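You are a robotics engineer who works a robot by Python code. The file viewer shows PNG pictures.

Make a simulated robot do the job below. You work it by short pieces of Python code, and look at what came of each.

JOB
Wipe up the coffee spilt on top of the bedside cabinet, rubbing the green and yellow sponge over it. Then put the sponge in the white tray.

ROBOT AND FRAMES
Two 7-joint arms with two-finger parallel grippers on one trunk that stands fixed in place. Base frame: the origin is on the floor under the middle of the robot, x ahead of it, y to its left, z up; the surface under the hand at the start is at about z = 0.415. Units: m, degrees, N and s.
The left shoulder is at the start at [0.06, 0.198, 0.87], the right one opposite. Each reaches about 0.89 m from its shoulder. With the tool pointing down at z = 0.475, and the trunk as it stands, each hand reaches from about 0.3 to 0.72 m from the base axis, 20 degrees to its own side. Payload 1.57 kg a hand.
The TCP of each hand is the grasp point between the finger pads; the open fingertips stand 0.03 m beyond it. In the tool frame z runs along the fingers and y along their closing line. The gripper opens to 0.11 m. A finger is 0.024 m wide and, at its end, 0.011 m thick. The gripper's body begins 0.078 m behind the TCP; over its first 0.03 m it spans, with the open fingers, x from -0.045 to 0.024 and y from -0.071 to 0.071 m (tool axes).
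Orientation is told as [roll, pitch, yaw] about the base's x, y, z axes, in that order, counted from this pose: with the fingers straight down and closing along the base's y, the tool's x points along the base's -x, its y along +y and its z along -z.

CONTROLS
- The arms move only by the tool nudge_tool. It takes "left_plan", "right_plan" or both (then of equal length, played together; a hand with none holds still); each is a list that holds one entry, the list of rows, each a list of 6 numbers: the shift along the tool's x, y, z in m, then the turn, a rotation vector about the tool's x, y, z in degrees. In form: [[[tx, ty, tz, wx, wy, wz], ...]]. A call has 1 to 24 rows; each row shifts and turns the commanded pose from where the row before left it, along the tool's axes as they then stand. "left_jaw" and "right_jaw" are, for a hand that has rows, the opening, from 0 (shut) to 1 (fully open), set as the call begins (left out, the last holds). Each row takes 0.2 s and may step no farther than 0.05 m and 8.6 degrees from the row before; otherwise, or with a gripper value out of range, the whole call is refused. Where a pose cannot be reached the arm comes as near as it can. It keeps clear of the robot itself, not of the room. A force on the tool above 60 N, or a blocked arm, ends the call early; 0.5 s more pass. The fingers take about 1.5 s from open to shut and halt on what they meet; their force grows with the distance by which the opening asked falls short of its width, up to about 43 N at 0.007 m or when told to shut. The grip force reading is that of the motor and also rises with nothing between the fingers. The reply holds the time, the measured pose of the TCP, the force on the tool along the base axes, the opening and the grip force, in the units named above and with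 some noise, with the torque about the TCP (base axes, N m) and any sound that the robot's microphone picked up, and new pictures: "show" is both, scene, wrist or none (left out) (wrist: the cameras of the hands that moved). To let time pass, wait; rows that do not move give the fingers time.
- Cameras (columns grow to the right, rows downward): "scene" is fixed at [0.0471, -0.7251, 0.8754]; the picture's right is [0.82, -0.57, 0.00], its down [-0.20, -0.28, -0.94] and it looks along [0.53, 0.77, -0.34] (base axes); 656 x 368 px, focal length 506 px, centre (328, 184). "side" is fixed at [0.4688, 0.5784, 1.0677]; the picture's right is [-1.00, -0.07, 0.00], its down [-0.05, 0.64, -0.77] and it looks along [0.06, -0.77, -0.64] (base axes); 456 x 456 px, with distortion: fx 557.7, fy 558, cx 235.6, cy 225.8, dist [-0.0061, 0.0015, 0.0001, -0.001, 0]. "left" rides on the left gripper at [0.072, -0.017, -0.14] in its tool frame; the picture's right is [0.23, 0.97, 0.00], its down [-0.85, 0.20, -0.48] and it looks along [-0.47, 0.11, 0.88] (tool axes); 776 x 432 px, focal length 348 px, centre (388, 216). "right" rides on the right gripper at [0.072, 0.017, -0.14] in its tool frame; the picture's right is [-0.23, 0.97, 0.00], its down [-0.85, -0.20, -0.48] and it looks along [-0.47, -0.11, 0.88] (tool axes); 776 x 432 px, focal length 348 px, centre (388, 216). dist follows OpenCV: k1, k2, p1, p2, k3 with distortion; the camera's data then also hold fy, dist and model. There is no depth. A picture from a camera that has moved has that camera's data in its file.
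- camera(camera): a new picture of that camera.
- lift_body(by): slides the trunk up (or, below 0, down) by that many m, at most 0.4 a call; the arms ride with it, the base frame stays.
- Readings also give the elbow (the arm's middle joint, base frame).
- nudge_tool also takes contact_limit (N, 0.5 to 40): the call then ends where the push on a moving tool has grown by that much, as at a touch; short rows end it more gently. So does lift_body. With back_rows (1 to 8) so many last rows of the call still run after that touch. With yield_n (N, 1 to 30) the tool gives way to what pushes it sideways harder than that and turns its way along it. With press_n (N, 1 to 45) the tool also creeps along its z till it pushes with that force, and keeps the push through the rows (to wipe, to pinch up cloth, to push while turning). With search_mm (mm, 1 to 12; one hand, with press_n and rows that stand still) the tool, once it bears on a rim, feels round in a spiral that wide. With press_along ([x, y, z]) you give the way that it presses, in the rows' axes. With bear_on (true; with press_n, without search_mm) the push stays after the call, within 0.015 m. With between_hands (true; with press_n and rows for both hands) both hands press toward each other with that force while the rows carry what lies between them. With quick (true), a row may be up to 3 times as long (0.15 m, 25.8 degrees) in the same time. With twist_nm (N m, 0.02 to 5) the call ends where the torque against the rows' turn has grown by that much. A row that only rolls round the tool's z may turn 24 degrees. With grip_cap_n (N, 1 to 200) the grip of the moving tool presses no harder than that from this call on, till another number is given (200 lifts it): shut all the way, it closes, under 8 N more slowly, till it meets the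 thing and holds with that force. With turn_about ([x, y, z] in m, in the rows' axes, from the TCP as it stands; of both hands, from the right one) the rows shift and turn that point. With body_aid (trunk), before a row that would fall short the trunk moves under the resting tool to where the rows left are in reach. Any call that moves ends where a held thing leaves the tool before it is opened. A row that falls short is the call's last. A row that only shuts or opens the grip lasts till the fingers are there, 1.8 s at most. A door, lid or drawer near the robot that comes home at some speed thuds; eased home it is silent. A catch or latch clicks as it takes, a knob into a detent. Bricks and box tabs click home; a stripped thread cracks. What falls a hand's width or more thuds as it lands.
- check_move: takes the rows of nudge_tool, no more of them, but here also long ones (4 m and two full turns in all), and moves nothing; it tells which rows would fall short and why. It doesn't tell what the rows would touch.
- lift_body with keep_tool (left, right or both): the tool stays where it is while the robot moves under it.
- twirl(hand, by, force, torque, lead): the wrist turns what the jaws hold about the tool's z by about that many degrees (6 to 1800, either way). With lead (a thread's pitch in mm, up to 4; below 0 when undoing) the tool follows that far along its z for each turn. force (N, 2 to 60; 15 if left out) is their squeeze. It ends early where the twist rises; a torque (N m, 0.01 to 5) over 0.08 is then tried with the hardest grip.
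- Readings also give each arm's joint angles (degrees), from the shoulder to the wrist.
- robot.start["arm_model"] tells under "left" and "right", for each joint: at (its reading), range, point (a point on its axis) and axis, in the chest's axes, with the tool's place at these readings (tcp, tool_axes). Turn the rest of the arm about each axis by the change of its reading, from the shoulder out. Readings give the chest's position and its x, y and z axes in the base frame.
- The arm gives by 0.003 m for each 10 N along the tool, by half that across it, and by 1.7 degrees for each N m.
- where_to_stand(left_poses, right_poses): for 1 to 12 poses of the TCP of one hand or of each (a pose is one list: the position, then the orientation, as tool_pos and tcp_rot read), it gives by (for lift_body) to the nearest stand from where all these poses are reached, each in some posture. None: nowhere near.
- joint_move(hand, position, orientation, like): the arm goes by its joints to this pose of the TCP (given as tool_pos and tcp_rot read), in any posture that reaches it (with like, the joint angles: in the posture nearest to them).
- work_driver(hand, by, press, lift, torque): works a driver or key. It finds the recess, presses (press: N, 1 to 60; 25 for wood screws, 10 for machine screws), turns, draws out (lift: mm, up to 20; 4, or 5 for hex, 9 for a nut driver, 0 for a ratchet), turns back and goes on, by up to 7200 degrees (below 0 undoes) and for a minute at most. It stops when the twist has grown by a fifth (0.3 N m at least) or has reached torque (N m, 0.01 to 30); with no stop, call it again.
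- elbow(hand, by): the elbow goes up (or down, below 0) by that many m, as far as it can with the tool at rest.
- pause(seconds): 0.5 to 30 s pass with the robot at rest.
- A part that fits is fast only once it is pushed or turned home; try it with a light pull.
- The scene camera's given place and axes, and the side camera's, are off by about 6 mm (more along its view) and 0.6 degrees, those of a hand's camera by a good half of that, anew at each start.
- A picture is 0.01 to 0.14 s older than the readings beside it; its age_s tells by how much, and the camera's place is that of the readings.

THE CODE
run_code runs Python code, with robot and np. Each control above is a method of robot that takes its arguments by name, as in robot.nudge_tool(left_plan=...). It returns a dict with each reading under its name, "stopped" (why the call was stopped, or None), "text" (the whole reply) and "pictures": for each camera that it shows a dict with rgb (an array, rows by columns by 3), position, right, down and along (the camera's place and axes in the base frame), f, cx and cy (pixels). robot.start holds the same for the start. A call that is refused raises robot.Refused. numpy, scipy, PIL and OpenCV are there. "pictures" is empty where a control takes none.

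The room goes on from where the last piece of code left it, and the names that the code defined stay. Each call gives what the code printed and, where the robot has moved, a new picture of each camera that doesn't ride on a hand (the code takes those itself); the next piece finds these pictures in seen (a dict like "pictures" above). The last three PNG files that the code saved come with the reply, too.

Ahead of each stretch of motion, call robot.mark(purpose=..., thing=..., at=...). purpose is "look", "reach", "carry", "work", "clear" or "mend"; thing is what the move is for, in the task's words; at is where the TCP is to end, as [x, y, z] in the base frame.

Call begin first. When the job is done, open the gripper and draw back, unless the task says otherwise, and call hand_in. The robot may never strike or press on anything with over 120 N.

Request:
begin()

```text
The code runs in /workdir/runs/start0.
t: 0.0
left_tool_pos: [0.5843, 0.1469, 0.7252]
left_tcp_rot: [0.0, 0.0, 0.0]
left_ft_force: [0.4, -0.7, 0.2]
left_moment: [0.0, 0.04, 0.03]
left_opening: 0.1102
left_finger_force: 0.1
left_joint angles: [-14.4, 39.5, -8.2, 81.5, -16.5, 63.1, 16.0]
left_elbow: [0.2775, 0.2231, 1.0893]
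right_tool_pos: [0.5794, -0.2944, 0.7094]
right_tcp_rot: [0.0, 0.1, -0.1]
right_ft_force: [0.1, -0.3, -0.6]
right_moment: [0.02, 0.02, -0.02]
right_opening: 0.1101
right_finger_force: 0.0
right_joint angles: [0.5, 35.4, -9.0, 81.8, -16.7, 61.3, 0.1]
right_elbow: [0.268, -0.2842, 1.0826]
trunk travel left (down, up): [-0.318, 0.272]
chest position: [0.0027, 0.0004, 0.8701]
chest axes: [[1.0, 0.0, -0.0023], [0.0, 1.0, 0.0004], [0.0023, -0.0004, 1.0]]
at 0 s; pictures: scene, side
```

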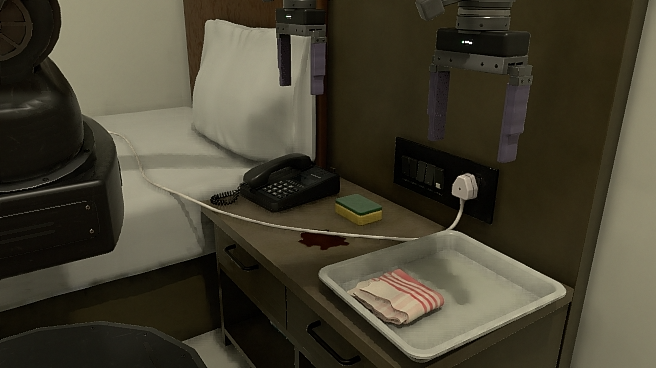

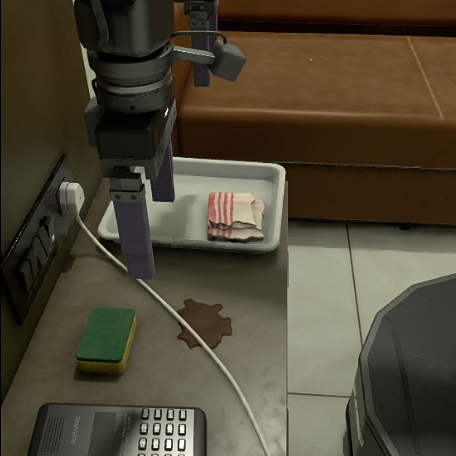

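```python
from PIL import Image
import cv2
print(robot.start.keys())
P={}
for c in ['scene','side','left','right']:
    r=robot.camera(camera=c)
    P[c]=r['pictures'][c]
    print(c,{k:v for k,v in P[c].items() if k!='rgb'})
def save(p,name,s=2,box=None,g=1.0):
    im=p['rgb'] if isinstance(p,dict) else p
    im=np.asarray(im)
    if box: im=im[box[1]:box[3],box[0]:box[2]]
    im=(255*(im/255.)**g).astype(np.uint8)
    Image.fromarray(im).resize((int(im.shape[1]*s),int(im.shape[0]*s)),Image.BICUBIC).save(name)
save(P['scene'],'scene.png',2.4,g=0.7);save(P['left'],'left.png',g=0.8);save(P['right'],'right.png',g=0.8)
print(robot.start['arm_model'])
```

```text
dict_keys(['stopped', 'text', 't', 'left_tool_pos', 'left_tcp_rot', 'left_ft_force', 'left_moment', 'left_opening', 'left_finger_force', 'left_joint angles', 'left_elbow', 'right_tool_pos', 'right_tcp_rot', 'right_ft_force', 'right_moment', 'right_opening', 'right_finger_force', 'right_joint angles', 'right_elbow', 'trunk travel left (down, up)', 'chest position', 'chest axes', 'pictures', 'arm_model'])
scene {'position': array([ 0.0471, -0.7251,  0.8754]), 'right': array([ 0.8226, -0.5686,  0.    ]), 'down': array([-0.1956, -0.2831, -0.9389]), 'along': array([ 0.5338,  0.7724, -0.3441]), 'f': 505.5, 'cx': 328.0, 'cy': 184.0, 'age_s': 0.102}
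side {'position': array([0.4688, 0.5784, 1.0677]), 'right': array([-0.9974, -0.0718,  0.    ]), 'down': array([-0.0458,  0.6368, -0.7697]), 'along': array([ 0.0552, -0.7677, -0.6384]), 'f': 557.7, 'cx': 235.6, 'cy': 225.8, 'fy': 558.0, 'dist': array([-0.0061,  0.0015,  0.0001, -0.001 ,  0.    ]), 'model': 'radial', 'age_s': 0.065}
left {'position': array([0.5139, 0.1308, 0.8647]), 'right': array([-0.2278,  0.9737,  0.0014]), 'down': array([0.8557, 0.1996, 0.4775]), 'along': array([ 0.4646,  0.11  , -0.8787]), 'f': 348.3, 'cx': 388.0, 'cy': 216.0, 'age_s': 0.051}
right {'position': array([ 0.5079, -0.2773,  0.8489]), 'right': array([0.2279, 0.9737, 0.0022]), 'down': array([ 0.8554, -0.2012,  0.4773]), 'along': array([ 0.4651, -0.1069, -0.8788]), 'f': 348.3, 'cx': 388.0, 'cy': 216.0, 'age_s': 0.034}
{'left': {'at': [-14.44, 39.49, -8.18, 81.52, -16.51, 63.05, 15.98], 'range': [[-129.0, 129.0], [-84.0, 118.0], [-147.0, 147.0], [2.0, 147.0], [-164.0, 164.0], [-81.0, 81.0], [-172.0, 172.0]], 'point': [[0.0583, 0.1437, -0.1502], [0.058, 0.1987, 0.0003], [0.1147, 0.2094, 0.0724], [0.2751, 0.2249, 0.2201], [0.385, 0.2041, 0.2028], [0.5806, 0.1481, 0.1003], [0.5808, 0.1481, 0.0303]], 'axis': [[-0.0022, 0.3432, 0.9393], [0.2502, 0.9096, -0.3318], [-0.6141, -0.1159, -0.7807], [0.1412, 0.9571, -0.2531], [-0.8586, 0.2457, 0.45], [0.2754, 0.9613, 0.0006], [-0.0037, 0.0004, 1.0]], 'slides': [False, False, False, False, False, False, False], 'tcp': [0.5815, 0.148, -0.1427], 'tool_axes': [[-1.0, 0.0001, -0.0037], [0.0001, 1.0, -0.0004], [0.0037, -0.0004, -1.0]]}, 'right': {'at': [0.46, 35.44, -9.05, 81.82, -16.73, 61.28, 0.12], 'range': [[-129.0, 129.0], [-84.0, 118.0], [-147.0, 147.0], [2.0, 147.0], [-164.0, 164.0], [-81.0, 81.0], [-172.0, 172.0]], 'point': [[0.0583, -0.1432, -0.1501],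 [0.058, -0.1981, 0.0004], [0.1114, -0.2243, 0.0712], [0.2651, -0.2839, 0.2148], [0.3758, -0.294, 0.194], [0.576, -0.2937, 0.0853], [0.5762, -0.2937, 0.0153]], 'axis': [[0.0022, 0.3426, -0.9395], [0.0072, 0.9395, 0.3426], [0.578, -0.2835, 0.7652], [0.1354, 0.958, 0.2526], [0.8788, 0.0016, -0.4773], [-0.002, 1.0, -0.0004], [0.0037, -0.0003, -1.0]], 'slides': [False, False, False, False, False, False, False], 'tcp': [0.5768, -0.2938, -0.1577], 'tool_axes': [[-1.0, 0.0, -0.0037], [0.0, 1.0, -0.0003], [0.0037, -0.0003, -1.0]]}}
at 0 s; pictures: scene.png, left.png, right.png
```

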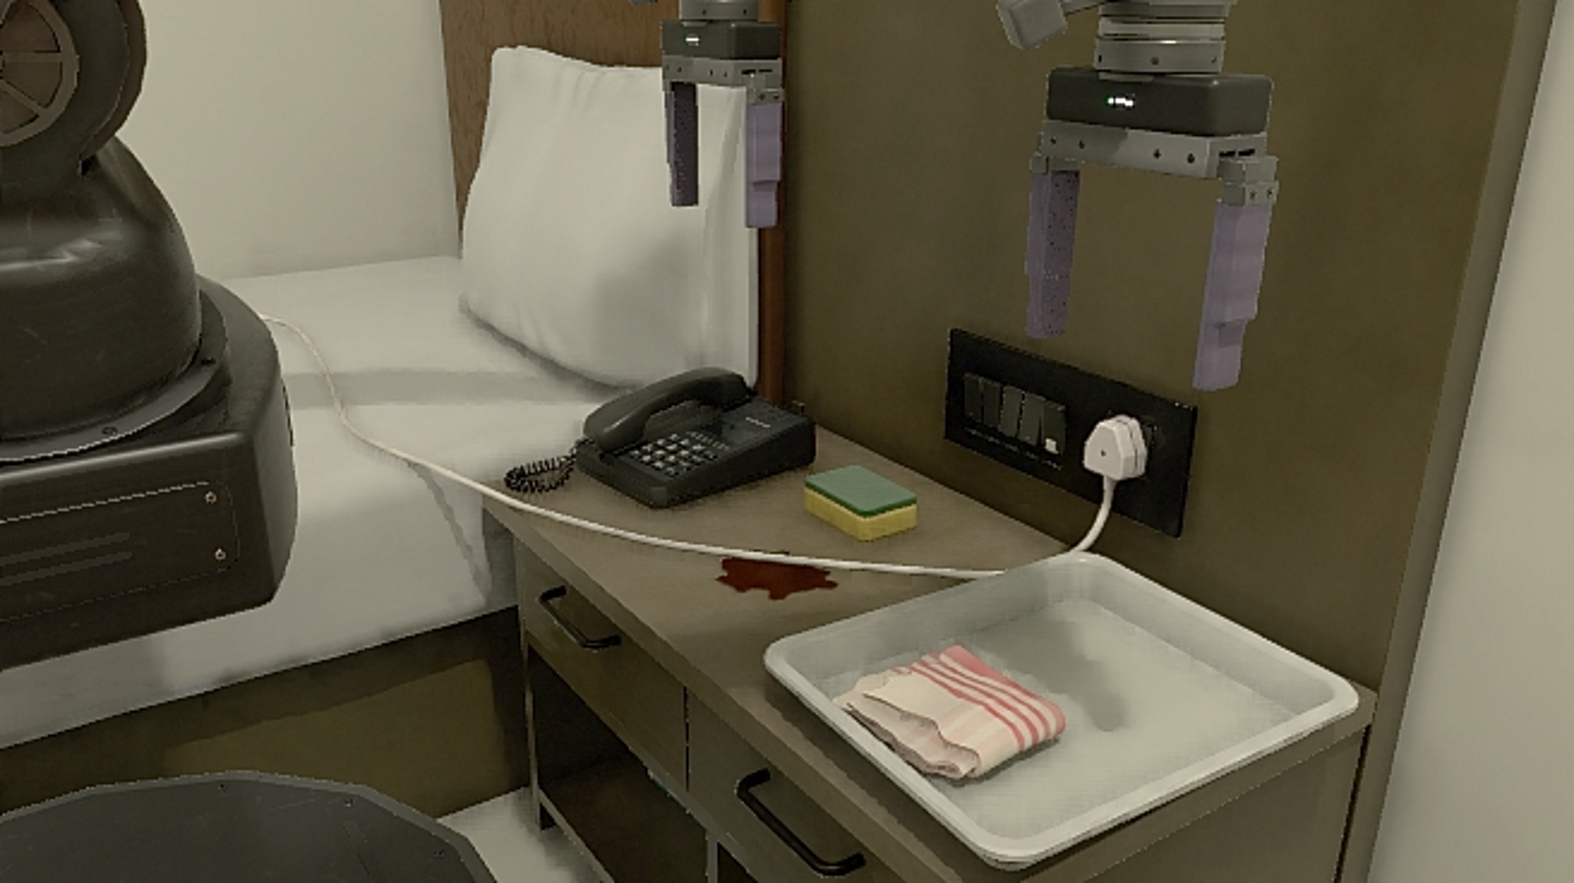

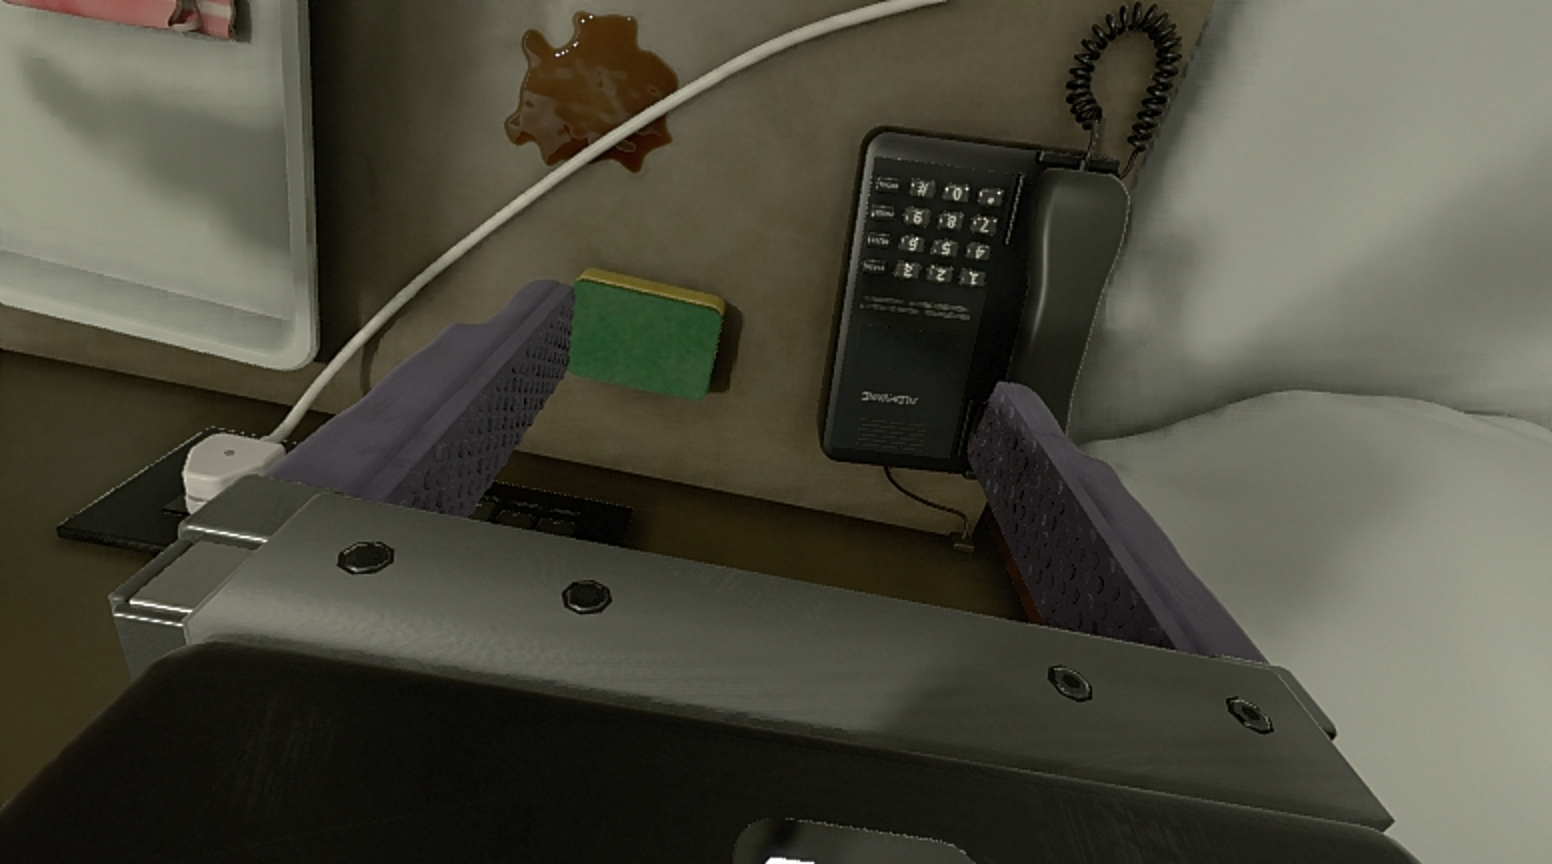

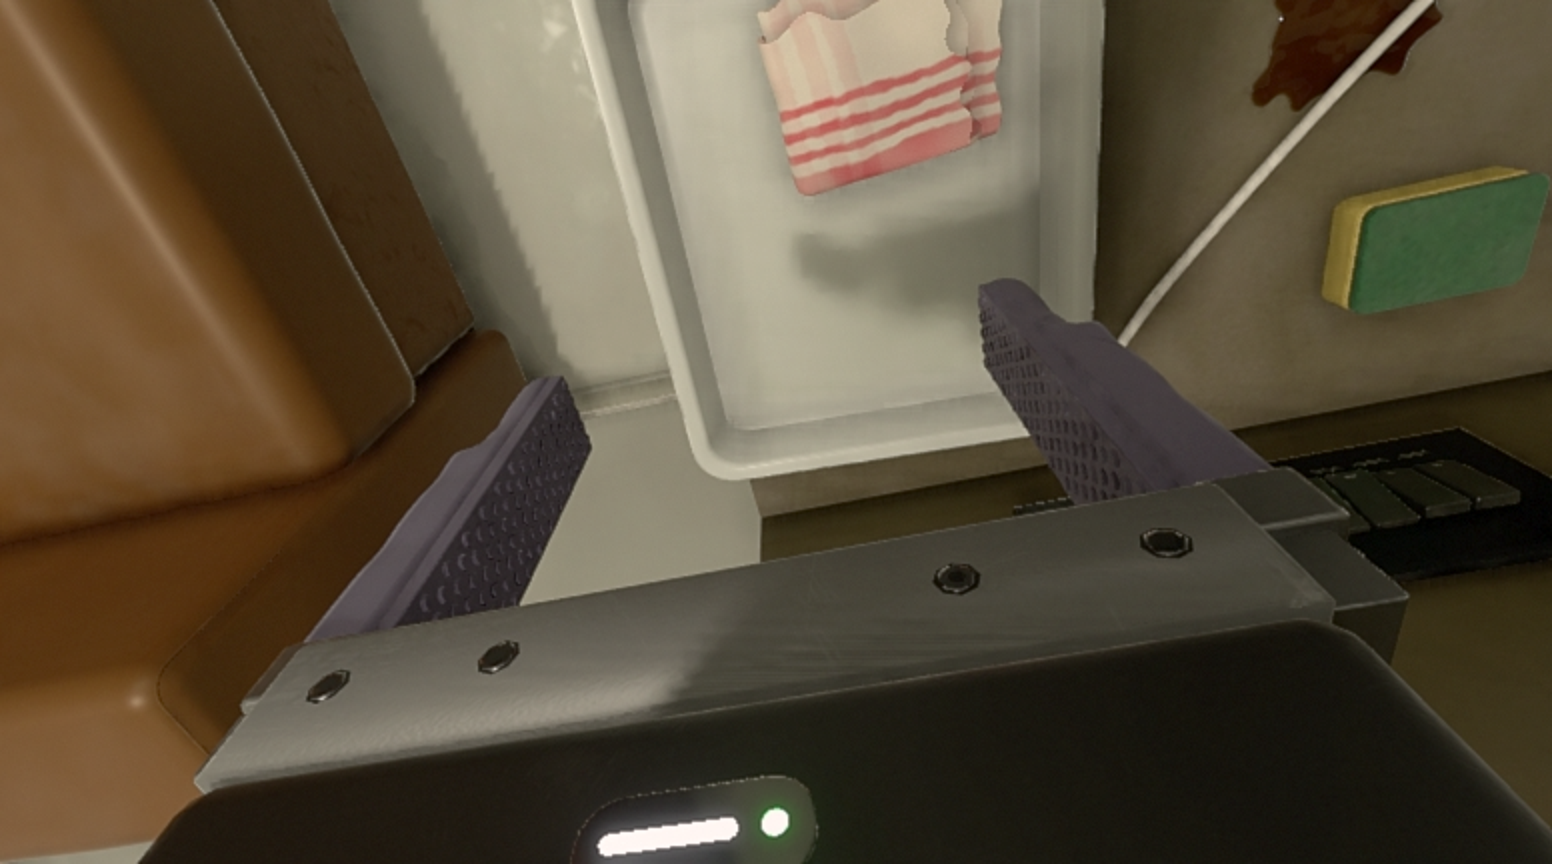

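```python
def avg(c,n=6):
    ps=[robot.camera(camera=c)['pictures'][c] for i in range(n)]
    p=dict(ps[0]); p['rgb']=np.mean([q['rgb'] for q in ps],0).astype(np.uint8)
    for k in ['position','right','down','along']: p[k]=np.mean([q[k] for q in ps],0)
    return p
for c in P: P[c]=avg(c)
save(P['side'],'side.png',3,g=0.8)
save(P['scene'],'scene_c.png',4,box=(90,110,490,300),g=0.7)
```

```text
at 0 s; pictures: side.png, scene_c.png
```

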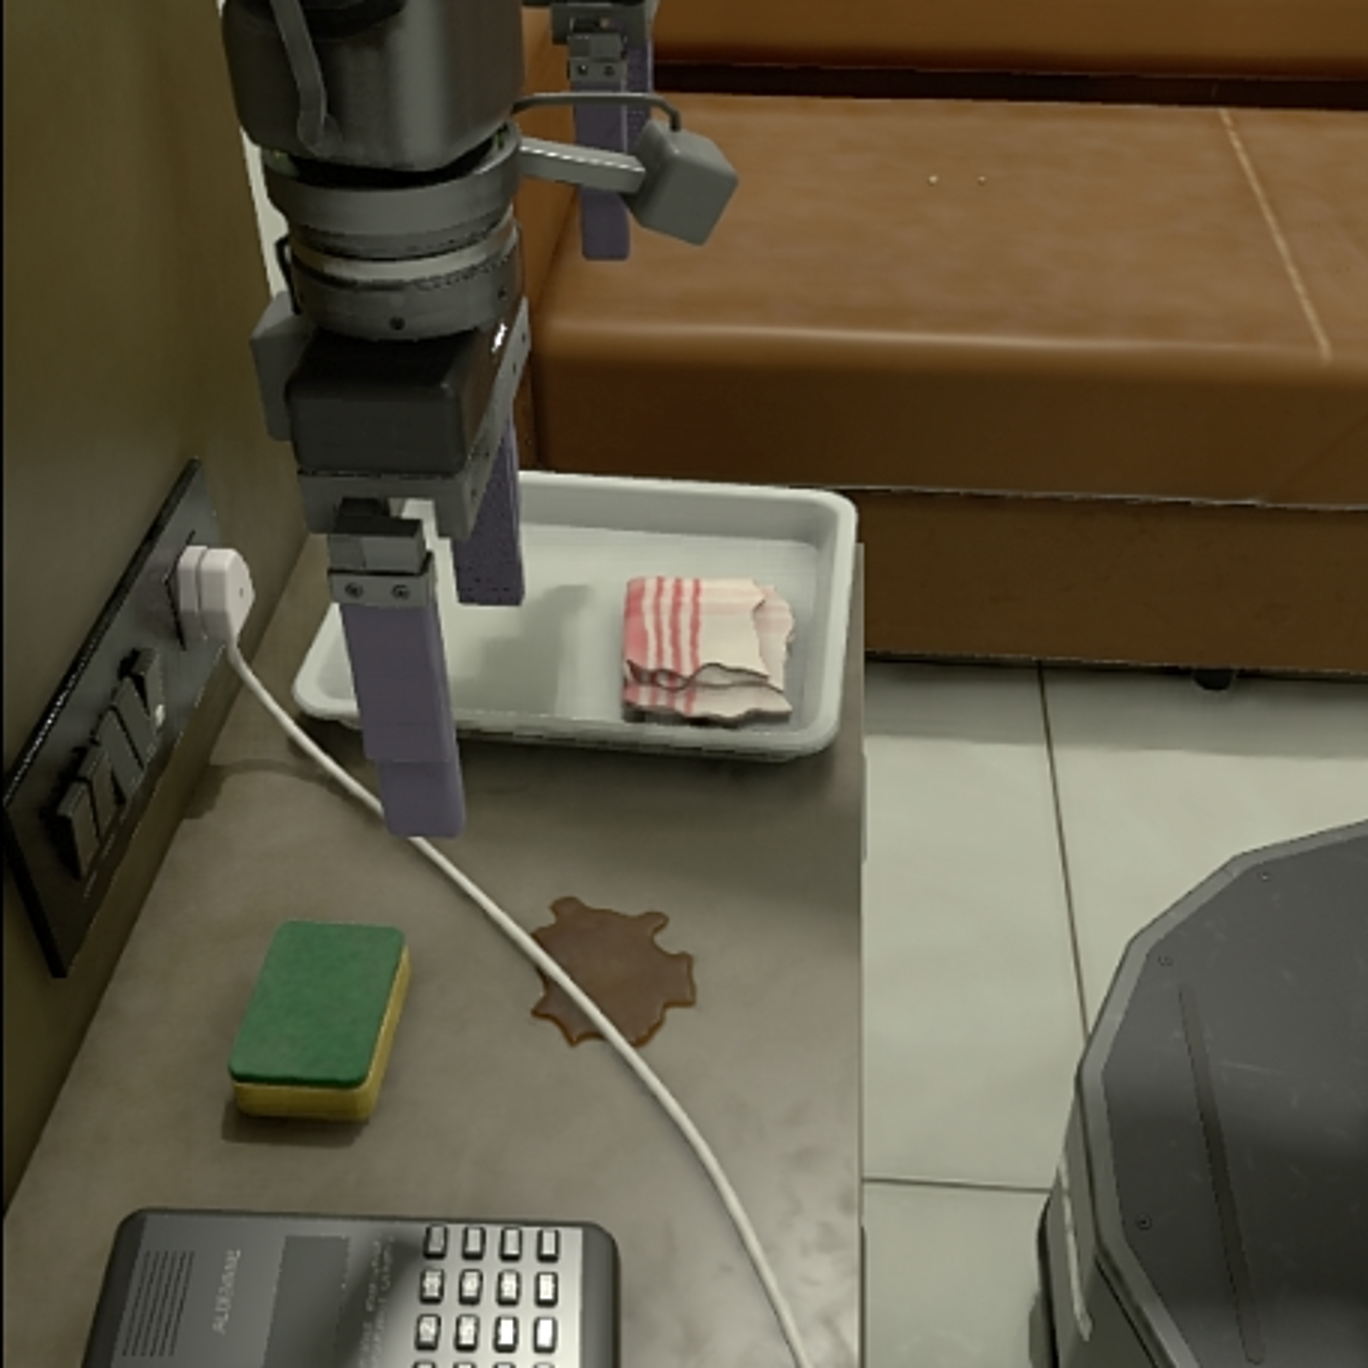

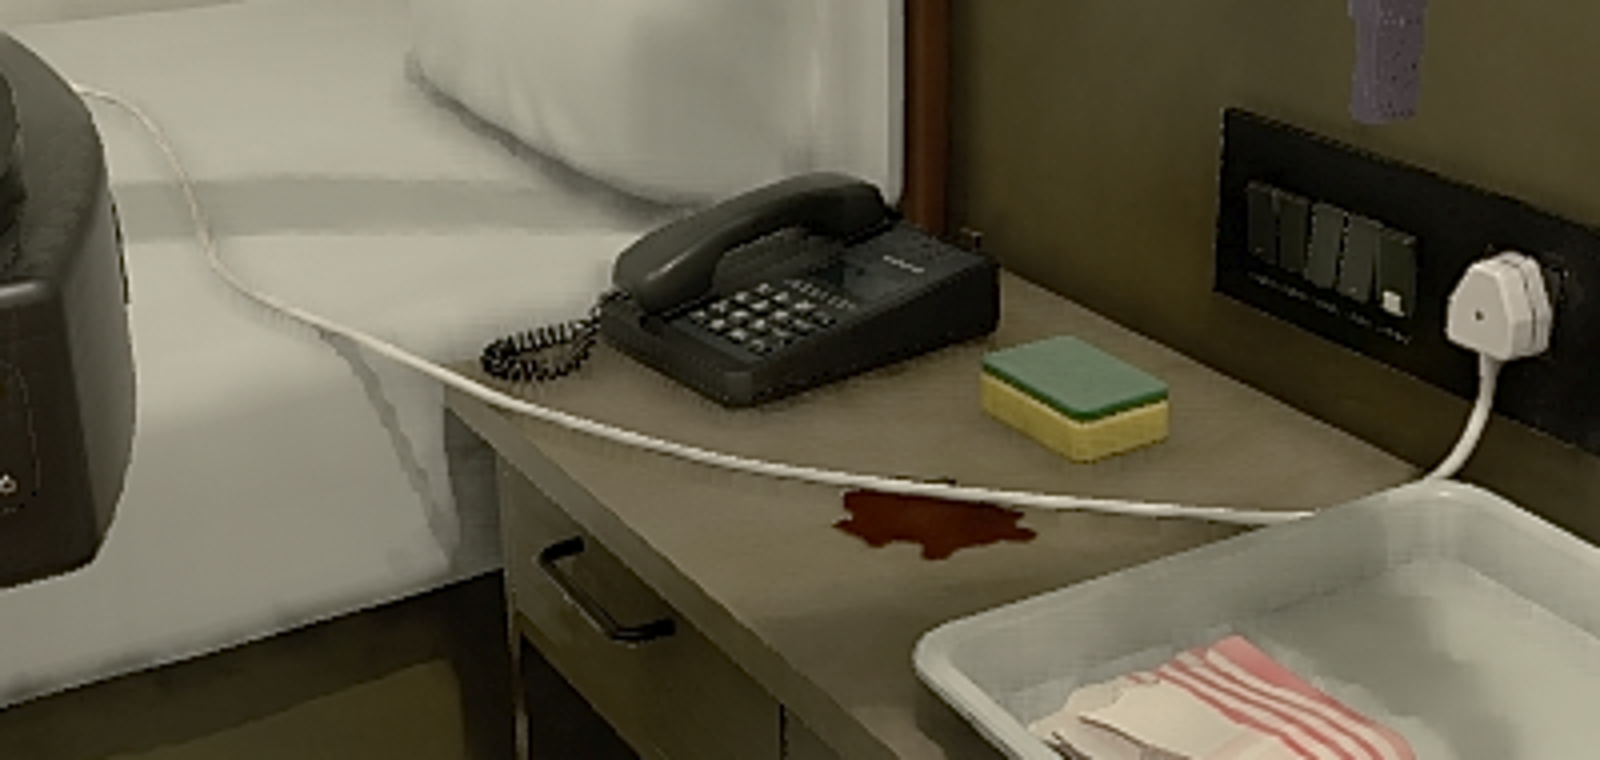

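```python
np.set_printoptions(precision=4,suppress=True,linewidth=150)
def ray(p,u,v):
    x=(u-p['cx'])/p['f']; y=(v-p['cy'])/p.get('fy',p['f'])
    if 'dist' in p:
        K=np.array([[p['f'],0,p['cx']],[0,p['fy'],p['cy']],[0,0,1]])
        x,y=cv2.undistortPoints(np.array([[[u,v]]],float),K,np.array(p['dist']))[0,0]
    d=np.array(p['along'])+x*np.array(p['right'])+y*np.array(p['down'])
    return np.array(p['position']),d/np.linalg.norm(d)
def onz(p,u,v,z):
    o,d=ray(p,u,v); return o+d*(z-o[2])/d[2]
def proj(p,X):
    d=np.array(X)-p['position']; x=d@p['right']/(d@p['along']); y=d@p['down']/(d@p['along'])
    return np.stack([p['cx']+p['f']*x,p['cy']+p.get('fy',p['f'])*y],-1)
def tri(obs):
    A=np.zeros((3,3));b=np.zeros(3);rs=[ray(p,u,v) for p,u,v in obs]
    for o,d in rs:
        M=np.eye(3)-np.outer(d,d);A+=M;b+=M@o
    X=np.linalg.solve(A,b)
    return X,np.array([np.linalg.norm(np.cross(X-o,d)) for o,d in rs])
S=lambda u,v:(P['scene'],90+u/4,110+v/4)
D=lambda u,v:(P['side'],u/3,v/3)
L=lambda u,v:(P['left'],u/2,v/2)
Rr=lambda u,v:(P['right'],u/2,v/2)
pts={
'sp -x+y':[S(978,360),D(366,1085),L(724,314),Rr(1552,170)],
'sp -x-y':[S(1080,415),D(408,927),L(574,277),Rr(1368,210)],
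'sp +x-y':[S(1172,388),D(284,920),Rr(1352,316)],
'sp +x+y':[S(1066,333),D(224,1077),L(708,401),Rr(1524,280)],
'spill lobe +x-y':[S(1036,536),D(563,897),L(505,128),Rr(1254,102)],
'spill lobe -x-y':[S(935,558),D(666,913),L(527,30)],
'spill lobe +x+y':[D(572,1046),L(672,140),Rr(1440,15)],
'spill lobe +x+y2':[D(531,1014),L(637,171),Rr(1398,73)],
'plug screw':[S(1479,316),D(241,593),L(230,453)],
}
for k,o in pts.items(): print(k,*tri(o))
def curve(f,l): return [f(*q) for q in l]
cS=curve(S,[(80,90),(130,108),(175,165),(215,262),(260,297),(330,328),(400,354),(500,401),(600,431),(700,455),(800,474),(900,487),(1000,497),(1100,507),(1200,514),(1300,519)])
cD=curve(D,[(235,655),(270,705),(320,757),(370,800),(430,850),(490,908),(550,967),(610,1033),(670,1103),(720,1180),(760,1265),(800,1360)])
cL=curve(L,[(280,435),(320,385),(370,328),(430,272),(500,217),(560,174),(620,134),(680,97),(740,62),(800,35),(870,13),(930,2)])
def dense(c,n=40):
    out=[]
    for a,b in zip(c[:-1],c[1:]):
        for t in np.linspace(0,1,n): out.append((a[0],a[1]+(b[1]-a[1])*t,a[2]+(b[2]-a[2])*t))
    return out
dS=dense(cS)
for nm,cc in [('side',cD),('left',cL)]:
    for q in cc:
        best=min((tri([q,s]) for s in dS),key=lambda r:r[1].sum())
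        print(nm,best[0],best[1])
```

```text
sp -x+y [0.6578 0.1298 0.4483] [0.004  0.0035 0.0032 0.0057]
sp -x-y [0.6573 0.0359 0.448 ] [0.0046 0.0022 0.0032 0.0064]
sp +x-y [0.7191 0.0337 0.4495] [0.0047 0.0029 0.0055]
sp +x+y [0.7206 0.1309 0.4496] [0.0046 0.0021 0.0027 0.0062]
spill lobe +x-y [ 0.5889 -0.0167  0.4196] [0.0039 0.0019 0.0022 0.0057]
spill lobe -x-y [ 0.5333 -0.0053  0.4229] [0.0011 0.0015 0.001 ]
spill lobe +x+y [0.5715 0.0777 0.4133] [0.0026 0.0034 0.0017]
spill lobe +x+y2 [0.5946 0.06   0.4139] [0.0027 0.003  0.0022]
plug screw [ 0.7712 -0.1202  0.531 ] [0.0018 0.0022 0.0015]
side [ 0.7377 -0.0945  0.4628] [0.0524 0.0524]
side [ 0.731  -0.0874  0.4484] [0.0363 0.0363]
side [ 0.7183 -0.0816  0.4346] [0.0167 0.0167]
side [ 0.7023 -0.0752  0.425 ] [0.0001 0.0001]
side [ 0.662  -0.0399  0.4249] [0.0002 0.0002]
side [ 0.6227 -0.0008  0.4249] [0.0001 0.0001]
side [0.5859 0.0369 0.4258] [0. 0.]
side [0.5515 0.0754 0.4258] [0.0002 0.0002]
side [0.5192 0.1142 0.4269] [0.0002 0.0002]
side [0.4936 0.1535 0.4275] [0.0001 0.0001]
side [0.4741 0.1931 0.427 ] [0.0002 0.0002]
side [0.4557 0.2342 0.4269] [0.0001 0.0001]
left [ 0.737  -0.097   0.4651] [0.0541 0.0541]
left [ 0.7278 -0.0916  0.4493] [0.0358 0.0358]
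left [ 0.7145 -0.0825  0.4321] [0.0128 0.0128]
left [ 0.6838 -0.0561  0.4239] [0.0001 0.0001]
left [ 0.6387 -0.0141  0.4238] [0. 0.]
left [0.6047 0.0201 0.4246] [0.0002 0.0002]
left [0.5745 0.0523 0.4249] [0.0001 0.0001]
left [0.5473 0.0832 0.4252] [0.0001 0.0001]
left [0.5221 0.113  0.4262] [0.0003 0.0003]
left [0.5024 0.142  0.4267] [0.0003 0.0003]
left [0.4838 0.1763 0.4265] [0.0003 0.0003]
left [0.4713 0.2065 0.425 ] [0.0001 0.0001]
at 0 s; pictures: none, as the robot has not moved
```

```python
def top(p,z,xr=(0.38,0.84),yr=(-0.45,0.35),res=0.0006,grid=True,g=0.75):
    xs=np.arange(xr[1],xr[0],-res); ys=np.arange(yr[1],yr[0],-res)
    Y,X=np.meshgrid(ys,xs)
    uv=proj(p,np.stack([X,Y,np.full_like(X,z)],-1)).astype(np.float32)-0.5
    im=cv2.remap(np.ascontiguousarray(p['rgb']),uv[...,0],uv[...,1],cv2.INTER_CUBIC)
    im=(255*(im/255.)**g).astype(np.uint8)
    if grid:
        ov=im.copy()
        for x in np.arange(np.ceil(xr[0]/.05)*.05,xr[1],.05):
            r=int((xr[1]-x)/res);cv2.line(ov,(0,r),(im.shape[1],r),(0,255,255),1);cv2.putText(ov,'%.2f'%x,(2,r-2),0,0.45,(255,255,0),1)
        for y in np.arange(np.ceil(yr[0]/.05)*.05,yr[1],.05):
            c=int((yr[1]-y)/res);cv2.line(ov,(c,0),(c,im.shape[0]),(0,255,255),1);cv2.putText(ov,'%.2f'%y,(c+2,12),0,0.45,(255,255,0),1)
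        im=cv2.addWeighted(im,0.5,ov,0.5,0)
    return im
kw=dict(xr=(0.40,0.84),yr=(-0.2,0.28),res=0.0006)
ims=[top(P[c],0.418,**kw) for c in ['scene','side','left','right']]
Image.fromarray(np.vstack([np.hstack(ims[:2]),np.hstack(ims[2:])])).save('top.png')
kw=dict(xr=(0.38,0.84),yr=(-0.48,0.0),res=0.0006)
ims=[top(P[c],0.425,**kw) for c in ['scene','side','left','right']]
Image.fromarray(np.vstack([np.hstack(ims[:2]),np.hstack(ims[2:])])).save('top2.png')
S2=lambda u,v:(P['scene'],u/2.4,v/2.4)
pts={'tray +x+y':[S2(1095,552),D(296,705),L(310,362)],
'tray -x+y':[S2(767,650),D(825,748)],
'tray -x-y':[S2(1020,858),D(850,497)],
'tray +x-y':[S2(1358,700),Rr(712,472)],
'cloth +x-y':[S2(1066,715),D(628,580),Rr(800,192)],
'cloth +x+y':[S2(958,645),D(625,690),Rr(1000,135)],
'panel top +y':[S2(951,329),D(5,800)],
'panel top -y':[S2(1192,406),D(197,462),L(57,527)],
'panel bot +y':[S2(945,439),D(66,977),L(632,508),Rr(1461,429)],
}
for k,o in pts.items(): print(k,*tri(o))
```

```text
tray +x+y [ 0.7573 -0.1274  0.4471] [0.0074 0.003  0.0053]
tray -x+y [ 0.4543 -0.1089  0.4505] [0.0015 0.0015]
tray -x-y [ 0.443  -0.3631  0.4491] [0.0029 0.0029]
tray +x-y [ 0.7403 -0.3751  0.4469] [0.0005 0.0005]
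cloth +x-y [ 0.5789 -0.275   0.4384] [0.0031 0.0027 0.004 ]
cloth +x+y [ 0.5742 -0.167   0.44  ] [0.0059 0.0053 0.0007]
panel top +y [0.7986 0.0946 0.5827] [0.0015 0.0015]
panel top -y [ 0.8018 -0.175   0.5787] [0.0032 0.002  0.0011]
panel bot +y [0.8022 0.0954 0.4701] [0.0035 0.0027 0.0022 0.0051]
at 0 s; pictures: top.png, top2.png
```

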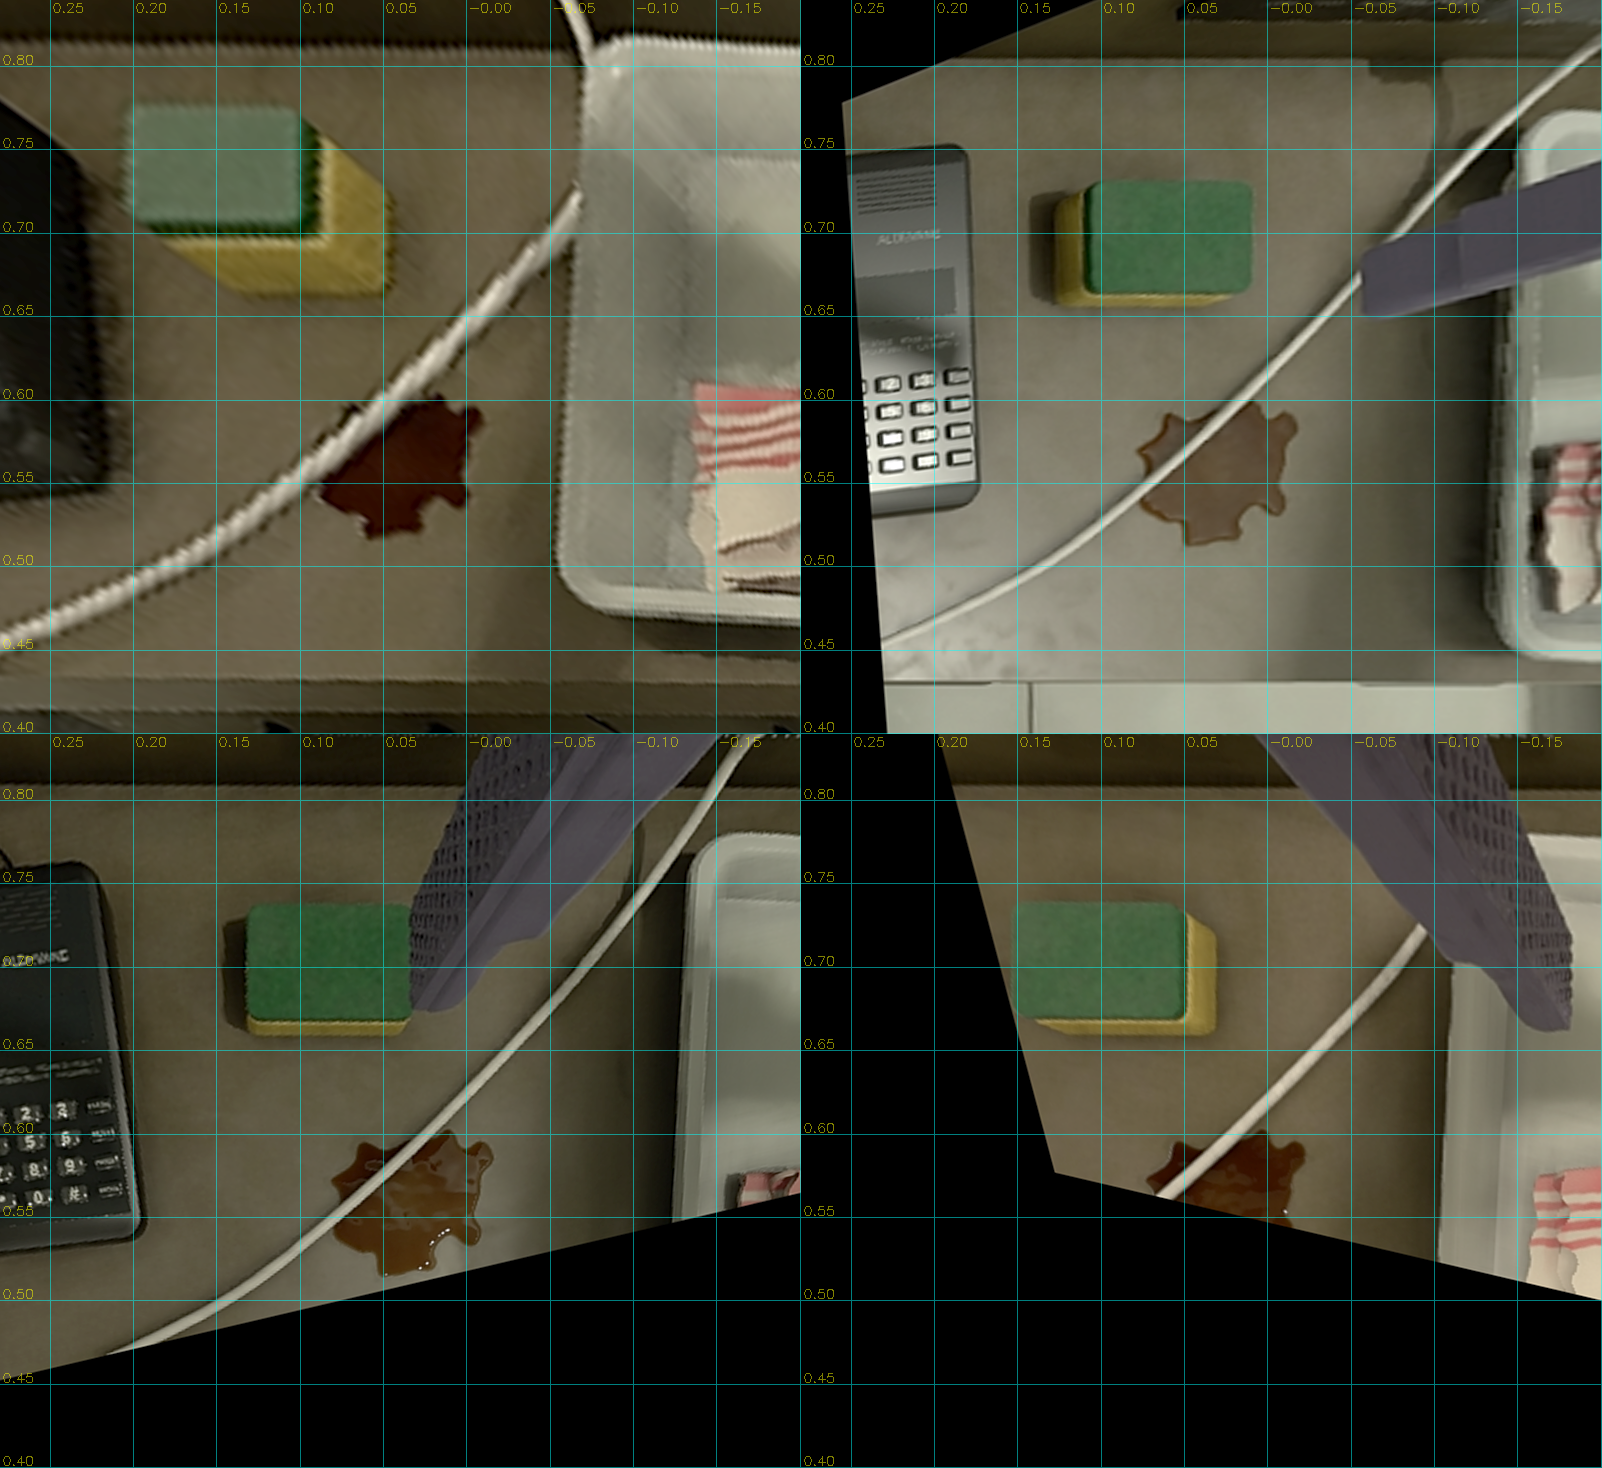

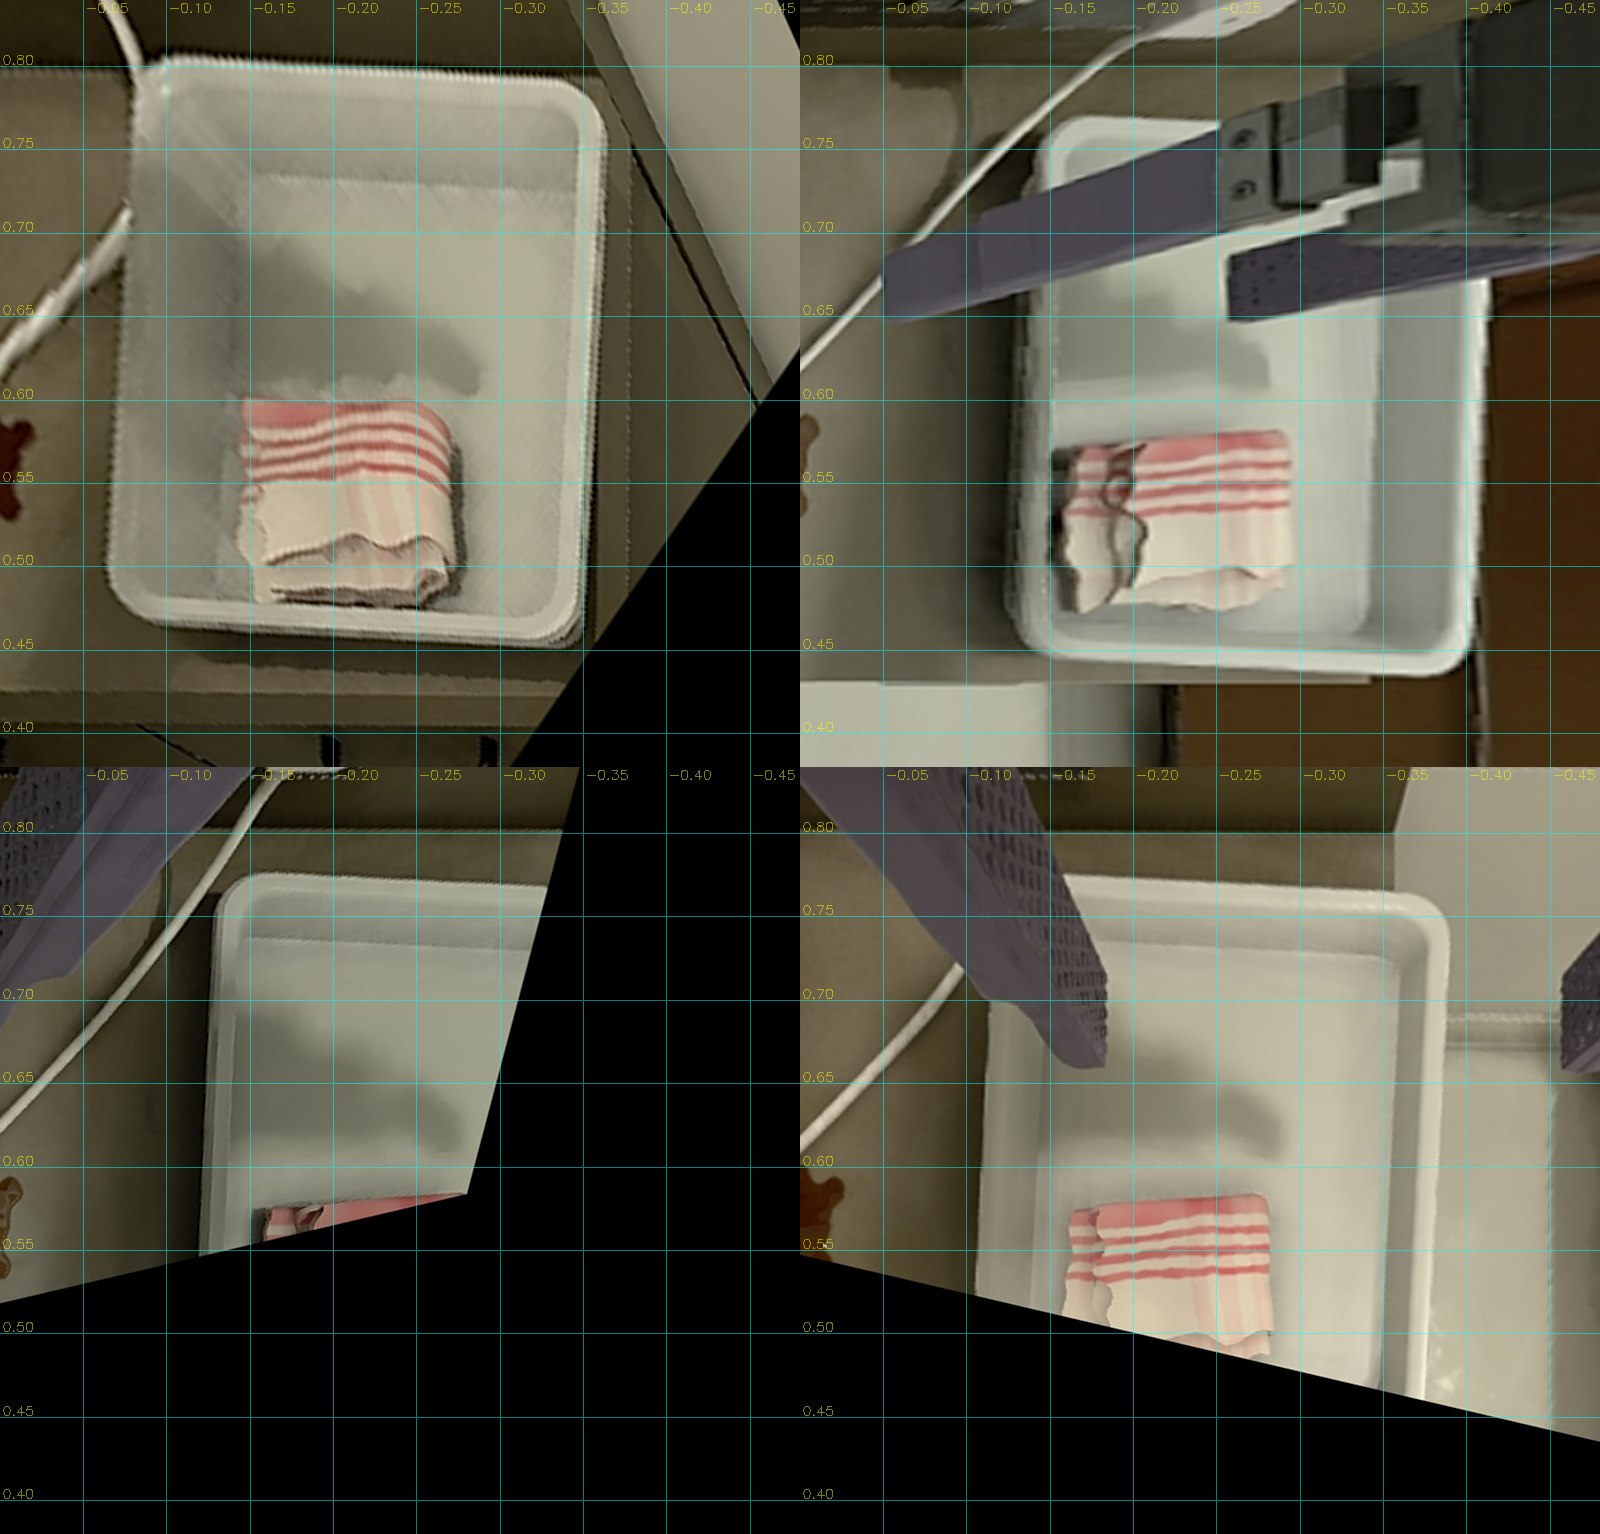

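```python
from scipy.spatial.transform import Rotation as Rot, Slerp
R0=np.diag([-1.,1,-1])
def RM(rpy): return Rot.from_euler('xyz',rpy,degrees=True).as_matrix()@R0
def rows_of(poses):
    out=[]
    for (p0,Ra),(p1,Rb) in zip(poses[:-1],poses[1:]):
        out.append([float(v) for v in np.r_[Ra.T@(np.array(p1)-np.array(p0)),Rot.from_matrix(Ra.T@Rb).as_rotvec(degrees=True)]])
    return out
st=robot.start
cur={h:(np.array(st[h+'_tool_pos']),RM(st[h+'_tcp_rot'])) for h in ['left','right']}
for t in [20,25,30,35]:
    way=[([0.66,0.082,0.53],[0,-t,0]),([0.68,0.082,0.455],[0,-t,0]),([0.68,0.082,0.50],[0,-t,0]),([0.50,-0.01,0.455],[0,-t,41]),([0.58,0.06,0.455],[0,-t,41]),([0.58,0.0,0.53],[0,-t,0]),([0.645,-0.205,0.53],[0,-t,-30]),([0.645,-0.205,0.46],[0,-t,-30])]
    ps=[cur['left']]+[(np.array(p),RM(o)) for p,o in way]
    r=robot.check_move(left_plan=[rows_of(ps)])
    print(t,r['text'])
    print(robot.where_to_stand(left_poses=[p+o for p,o in way])['text'])
```

```text
20 left hand would fall short: row 8 (row 8: the arm is stretched; short by 0.013 m and 0.0 degrees; the last pose is in reach with the trunk moved by -0.05 m; with body_aid the robot looks for a place from which the rows are in reach)
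by: None
25 every row is in reach
by: -0.2
30 every row is in reach
by: -0.1
35 every row is in reach
by: -0.1
at 0 s; pictures: scene, side
```

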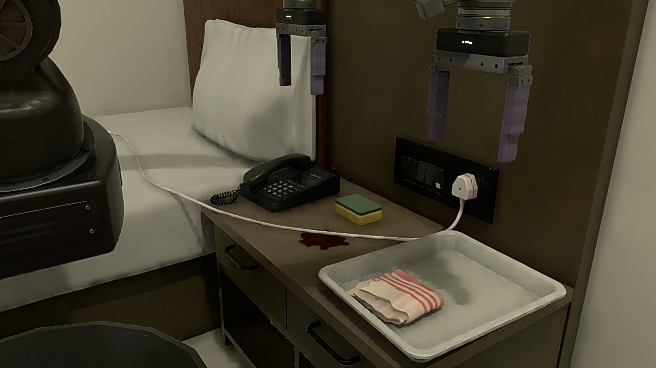

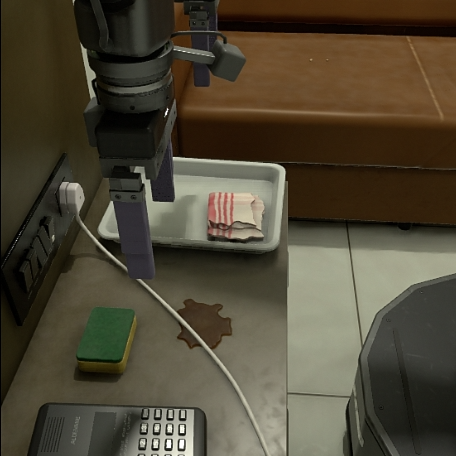

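```python
cmd={'p':cur['left'][0].copy(),'R':cur['left'][1].copy()}
def seg(p1,R1,n,start=None,ease=True):
    p0,Ra=start if start else (cmd['p'],cmd['R'])
    sl=Slerp([0,1],Rot.from_matrix([Ra,R1])); out=[]
    for i in range(1,n+1):
        t=i/n; s=(0.5*t+0.5*(3*t*t-2*t**3)) if ease else t
        out.append((p0+(np.array(p1)-p0)*s,sl(min(s,1)).as_matrix()))
    return out
def brief(r):
    print('\n'.join(l for l in r['text'].split('\n') if not l.startswith('right_') and not l.startswith('chest axes')))
def play(poses,**kw):
    r=robot.nudge_tool(left_plan=[rows_of([(cmd['p'],cmd['R'])]+poses)],**kw)
    if r['stopped'] or 'press_n' in kw:
        cmd['p']=np.array(r['left_tool_pos']); cmd['R']=poses[-1][1] if not r['stopped'] else RM(r['left_tcp_rot'])
    else: cmd['p'],cmd['R']=np.array(poses[-1][0]),poses[-1][1]
    brief(r); return r
pre=[0.650,0.083,0.512]
robot.mark(purpose='reach',thing='green and yellow sponge',at=[0.681,0.083,0.457])
r=play(seg(pre,RM([0,-30,0]),9),show='wrist')
W1=avg('left',4); save(W1,'left.png',g=0.8)
```

```text
t: 3.0
left_tool_pos: [0.6481, 0.0845, 0.5107]
left_tcp_rot: [0.0, -30.0, 0.1]
left_ft_force: [0.2, -0.1, -0.2]
left_moment: [0.0, -0.02, 0.0]
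left_opening: 0.1102
left_finger_force: 0.2
left_joint angles: [-30.7, 68.7, -30.6, 91.4, -24.1, 0.5, 43.1]
left_elbow: [0.3287, 0.0992, 0.9927]
left joints allow a turn about the tool's z of: [350.0, -230.0]
trunk travel left (down, up): [-0.318, 0.272]
chest position: [0.0028, 0.0001, 0.8701]
at 3 s; pictures: scene, side, left.png
```

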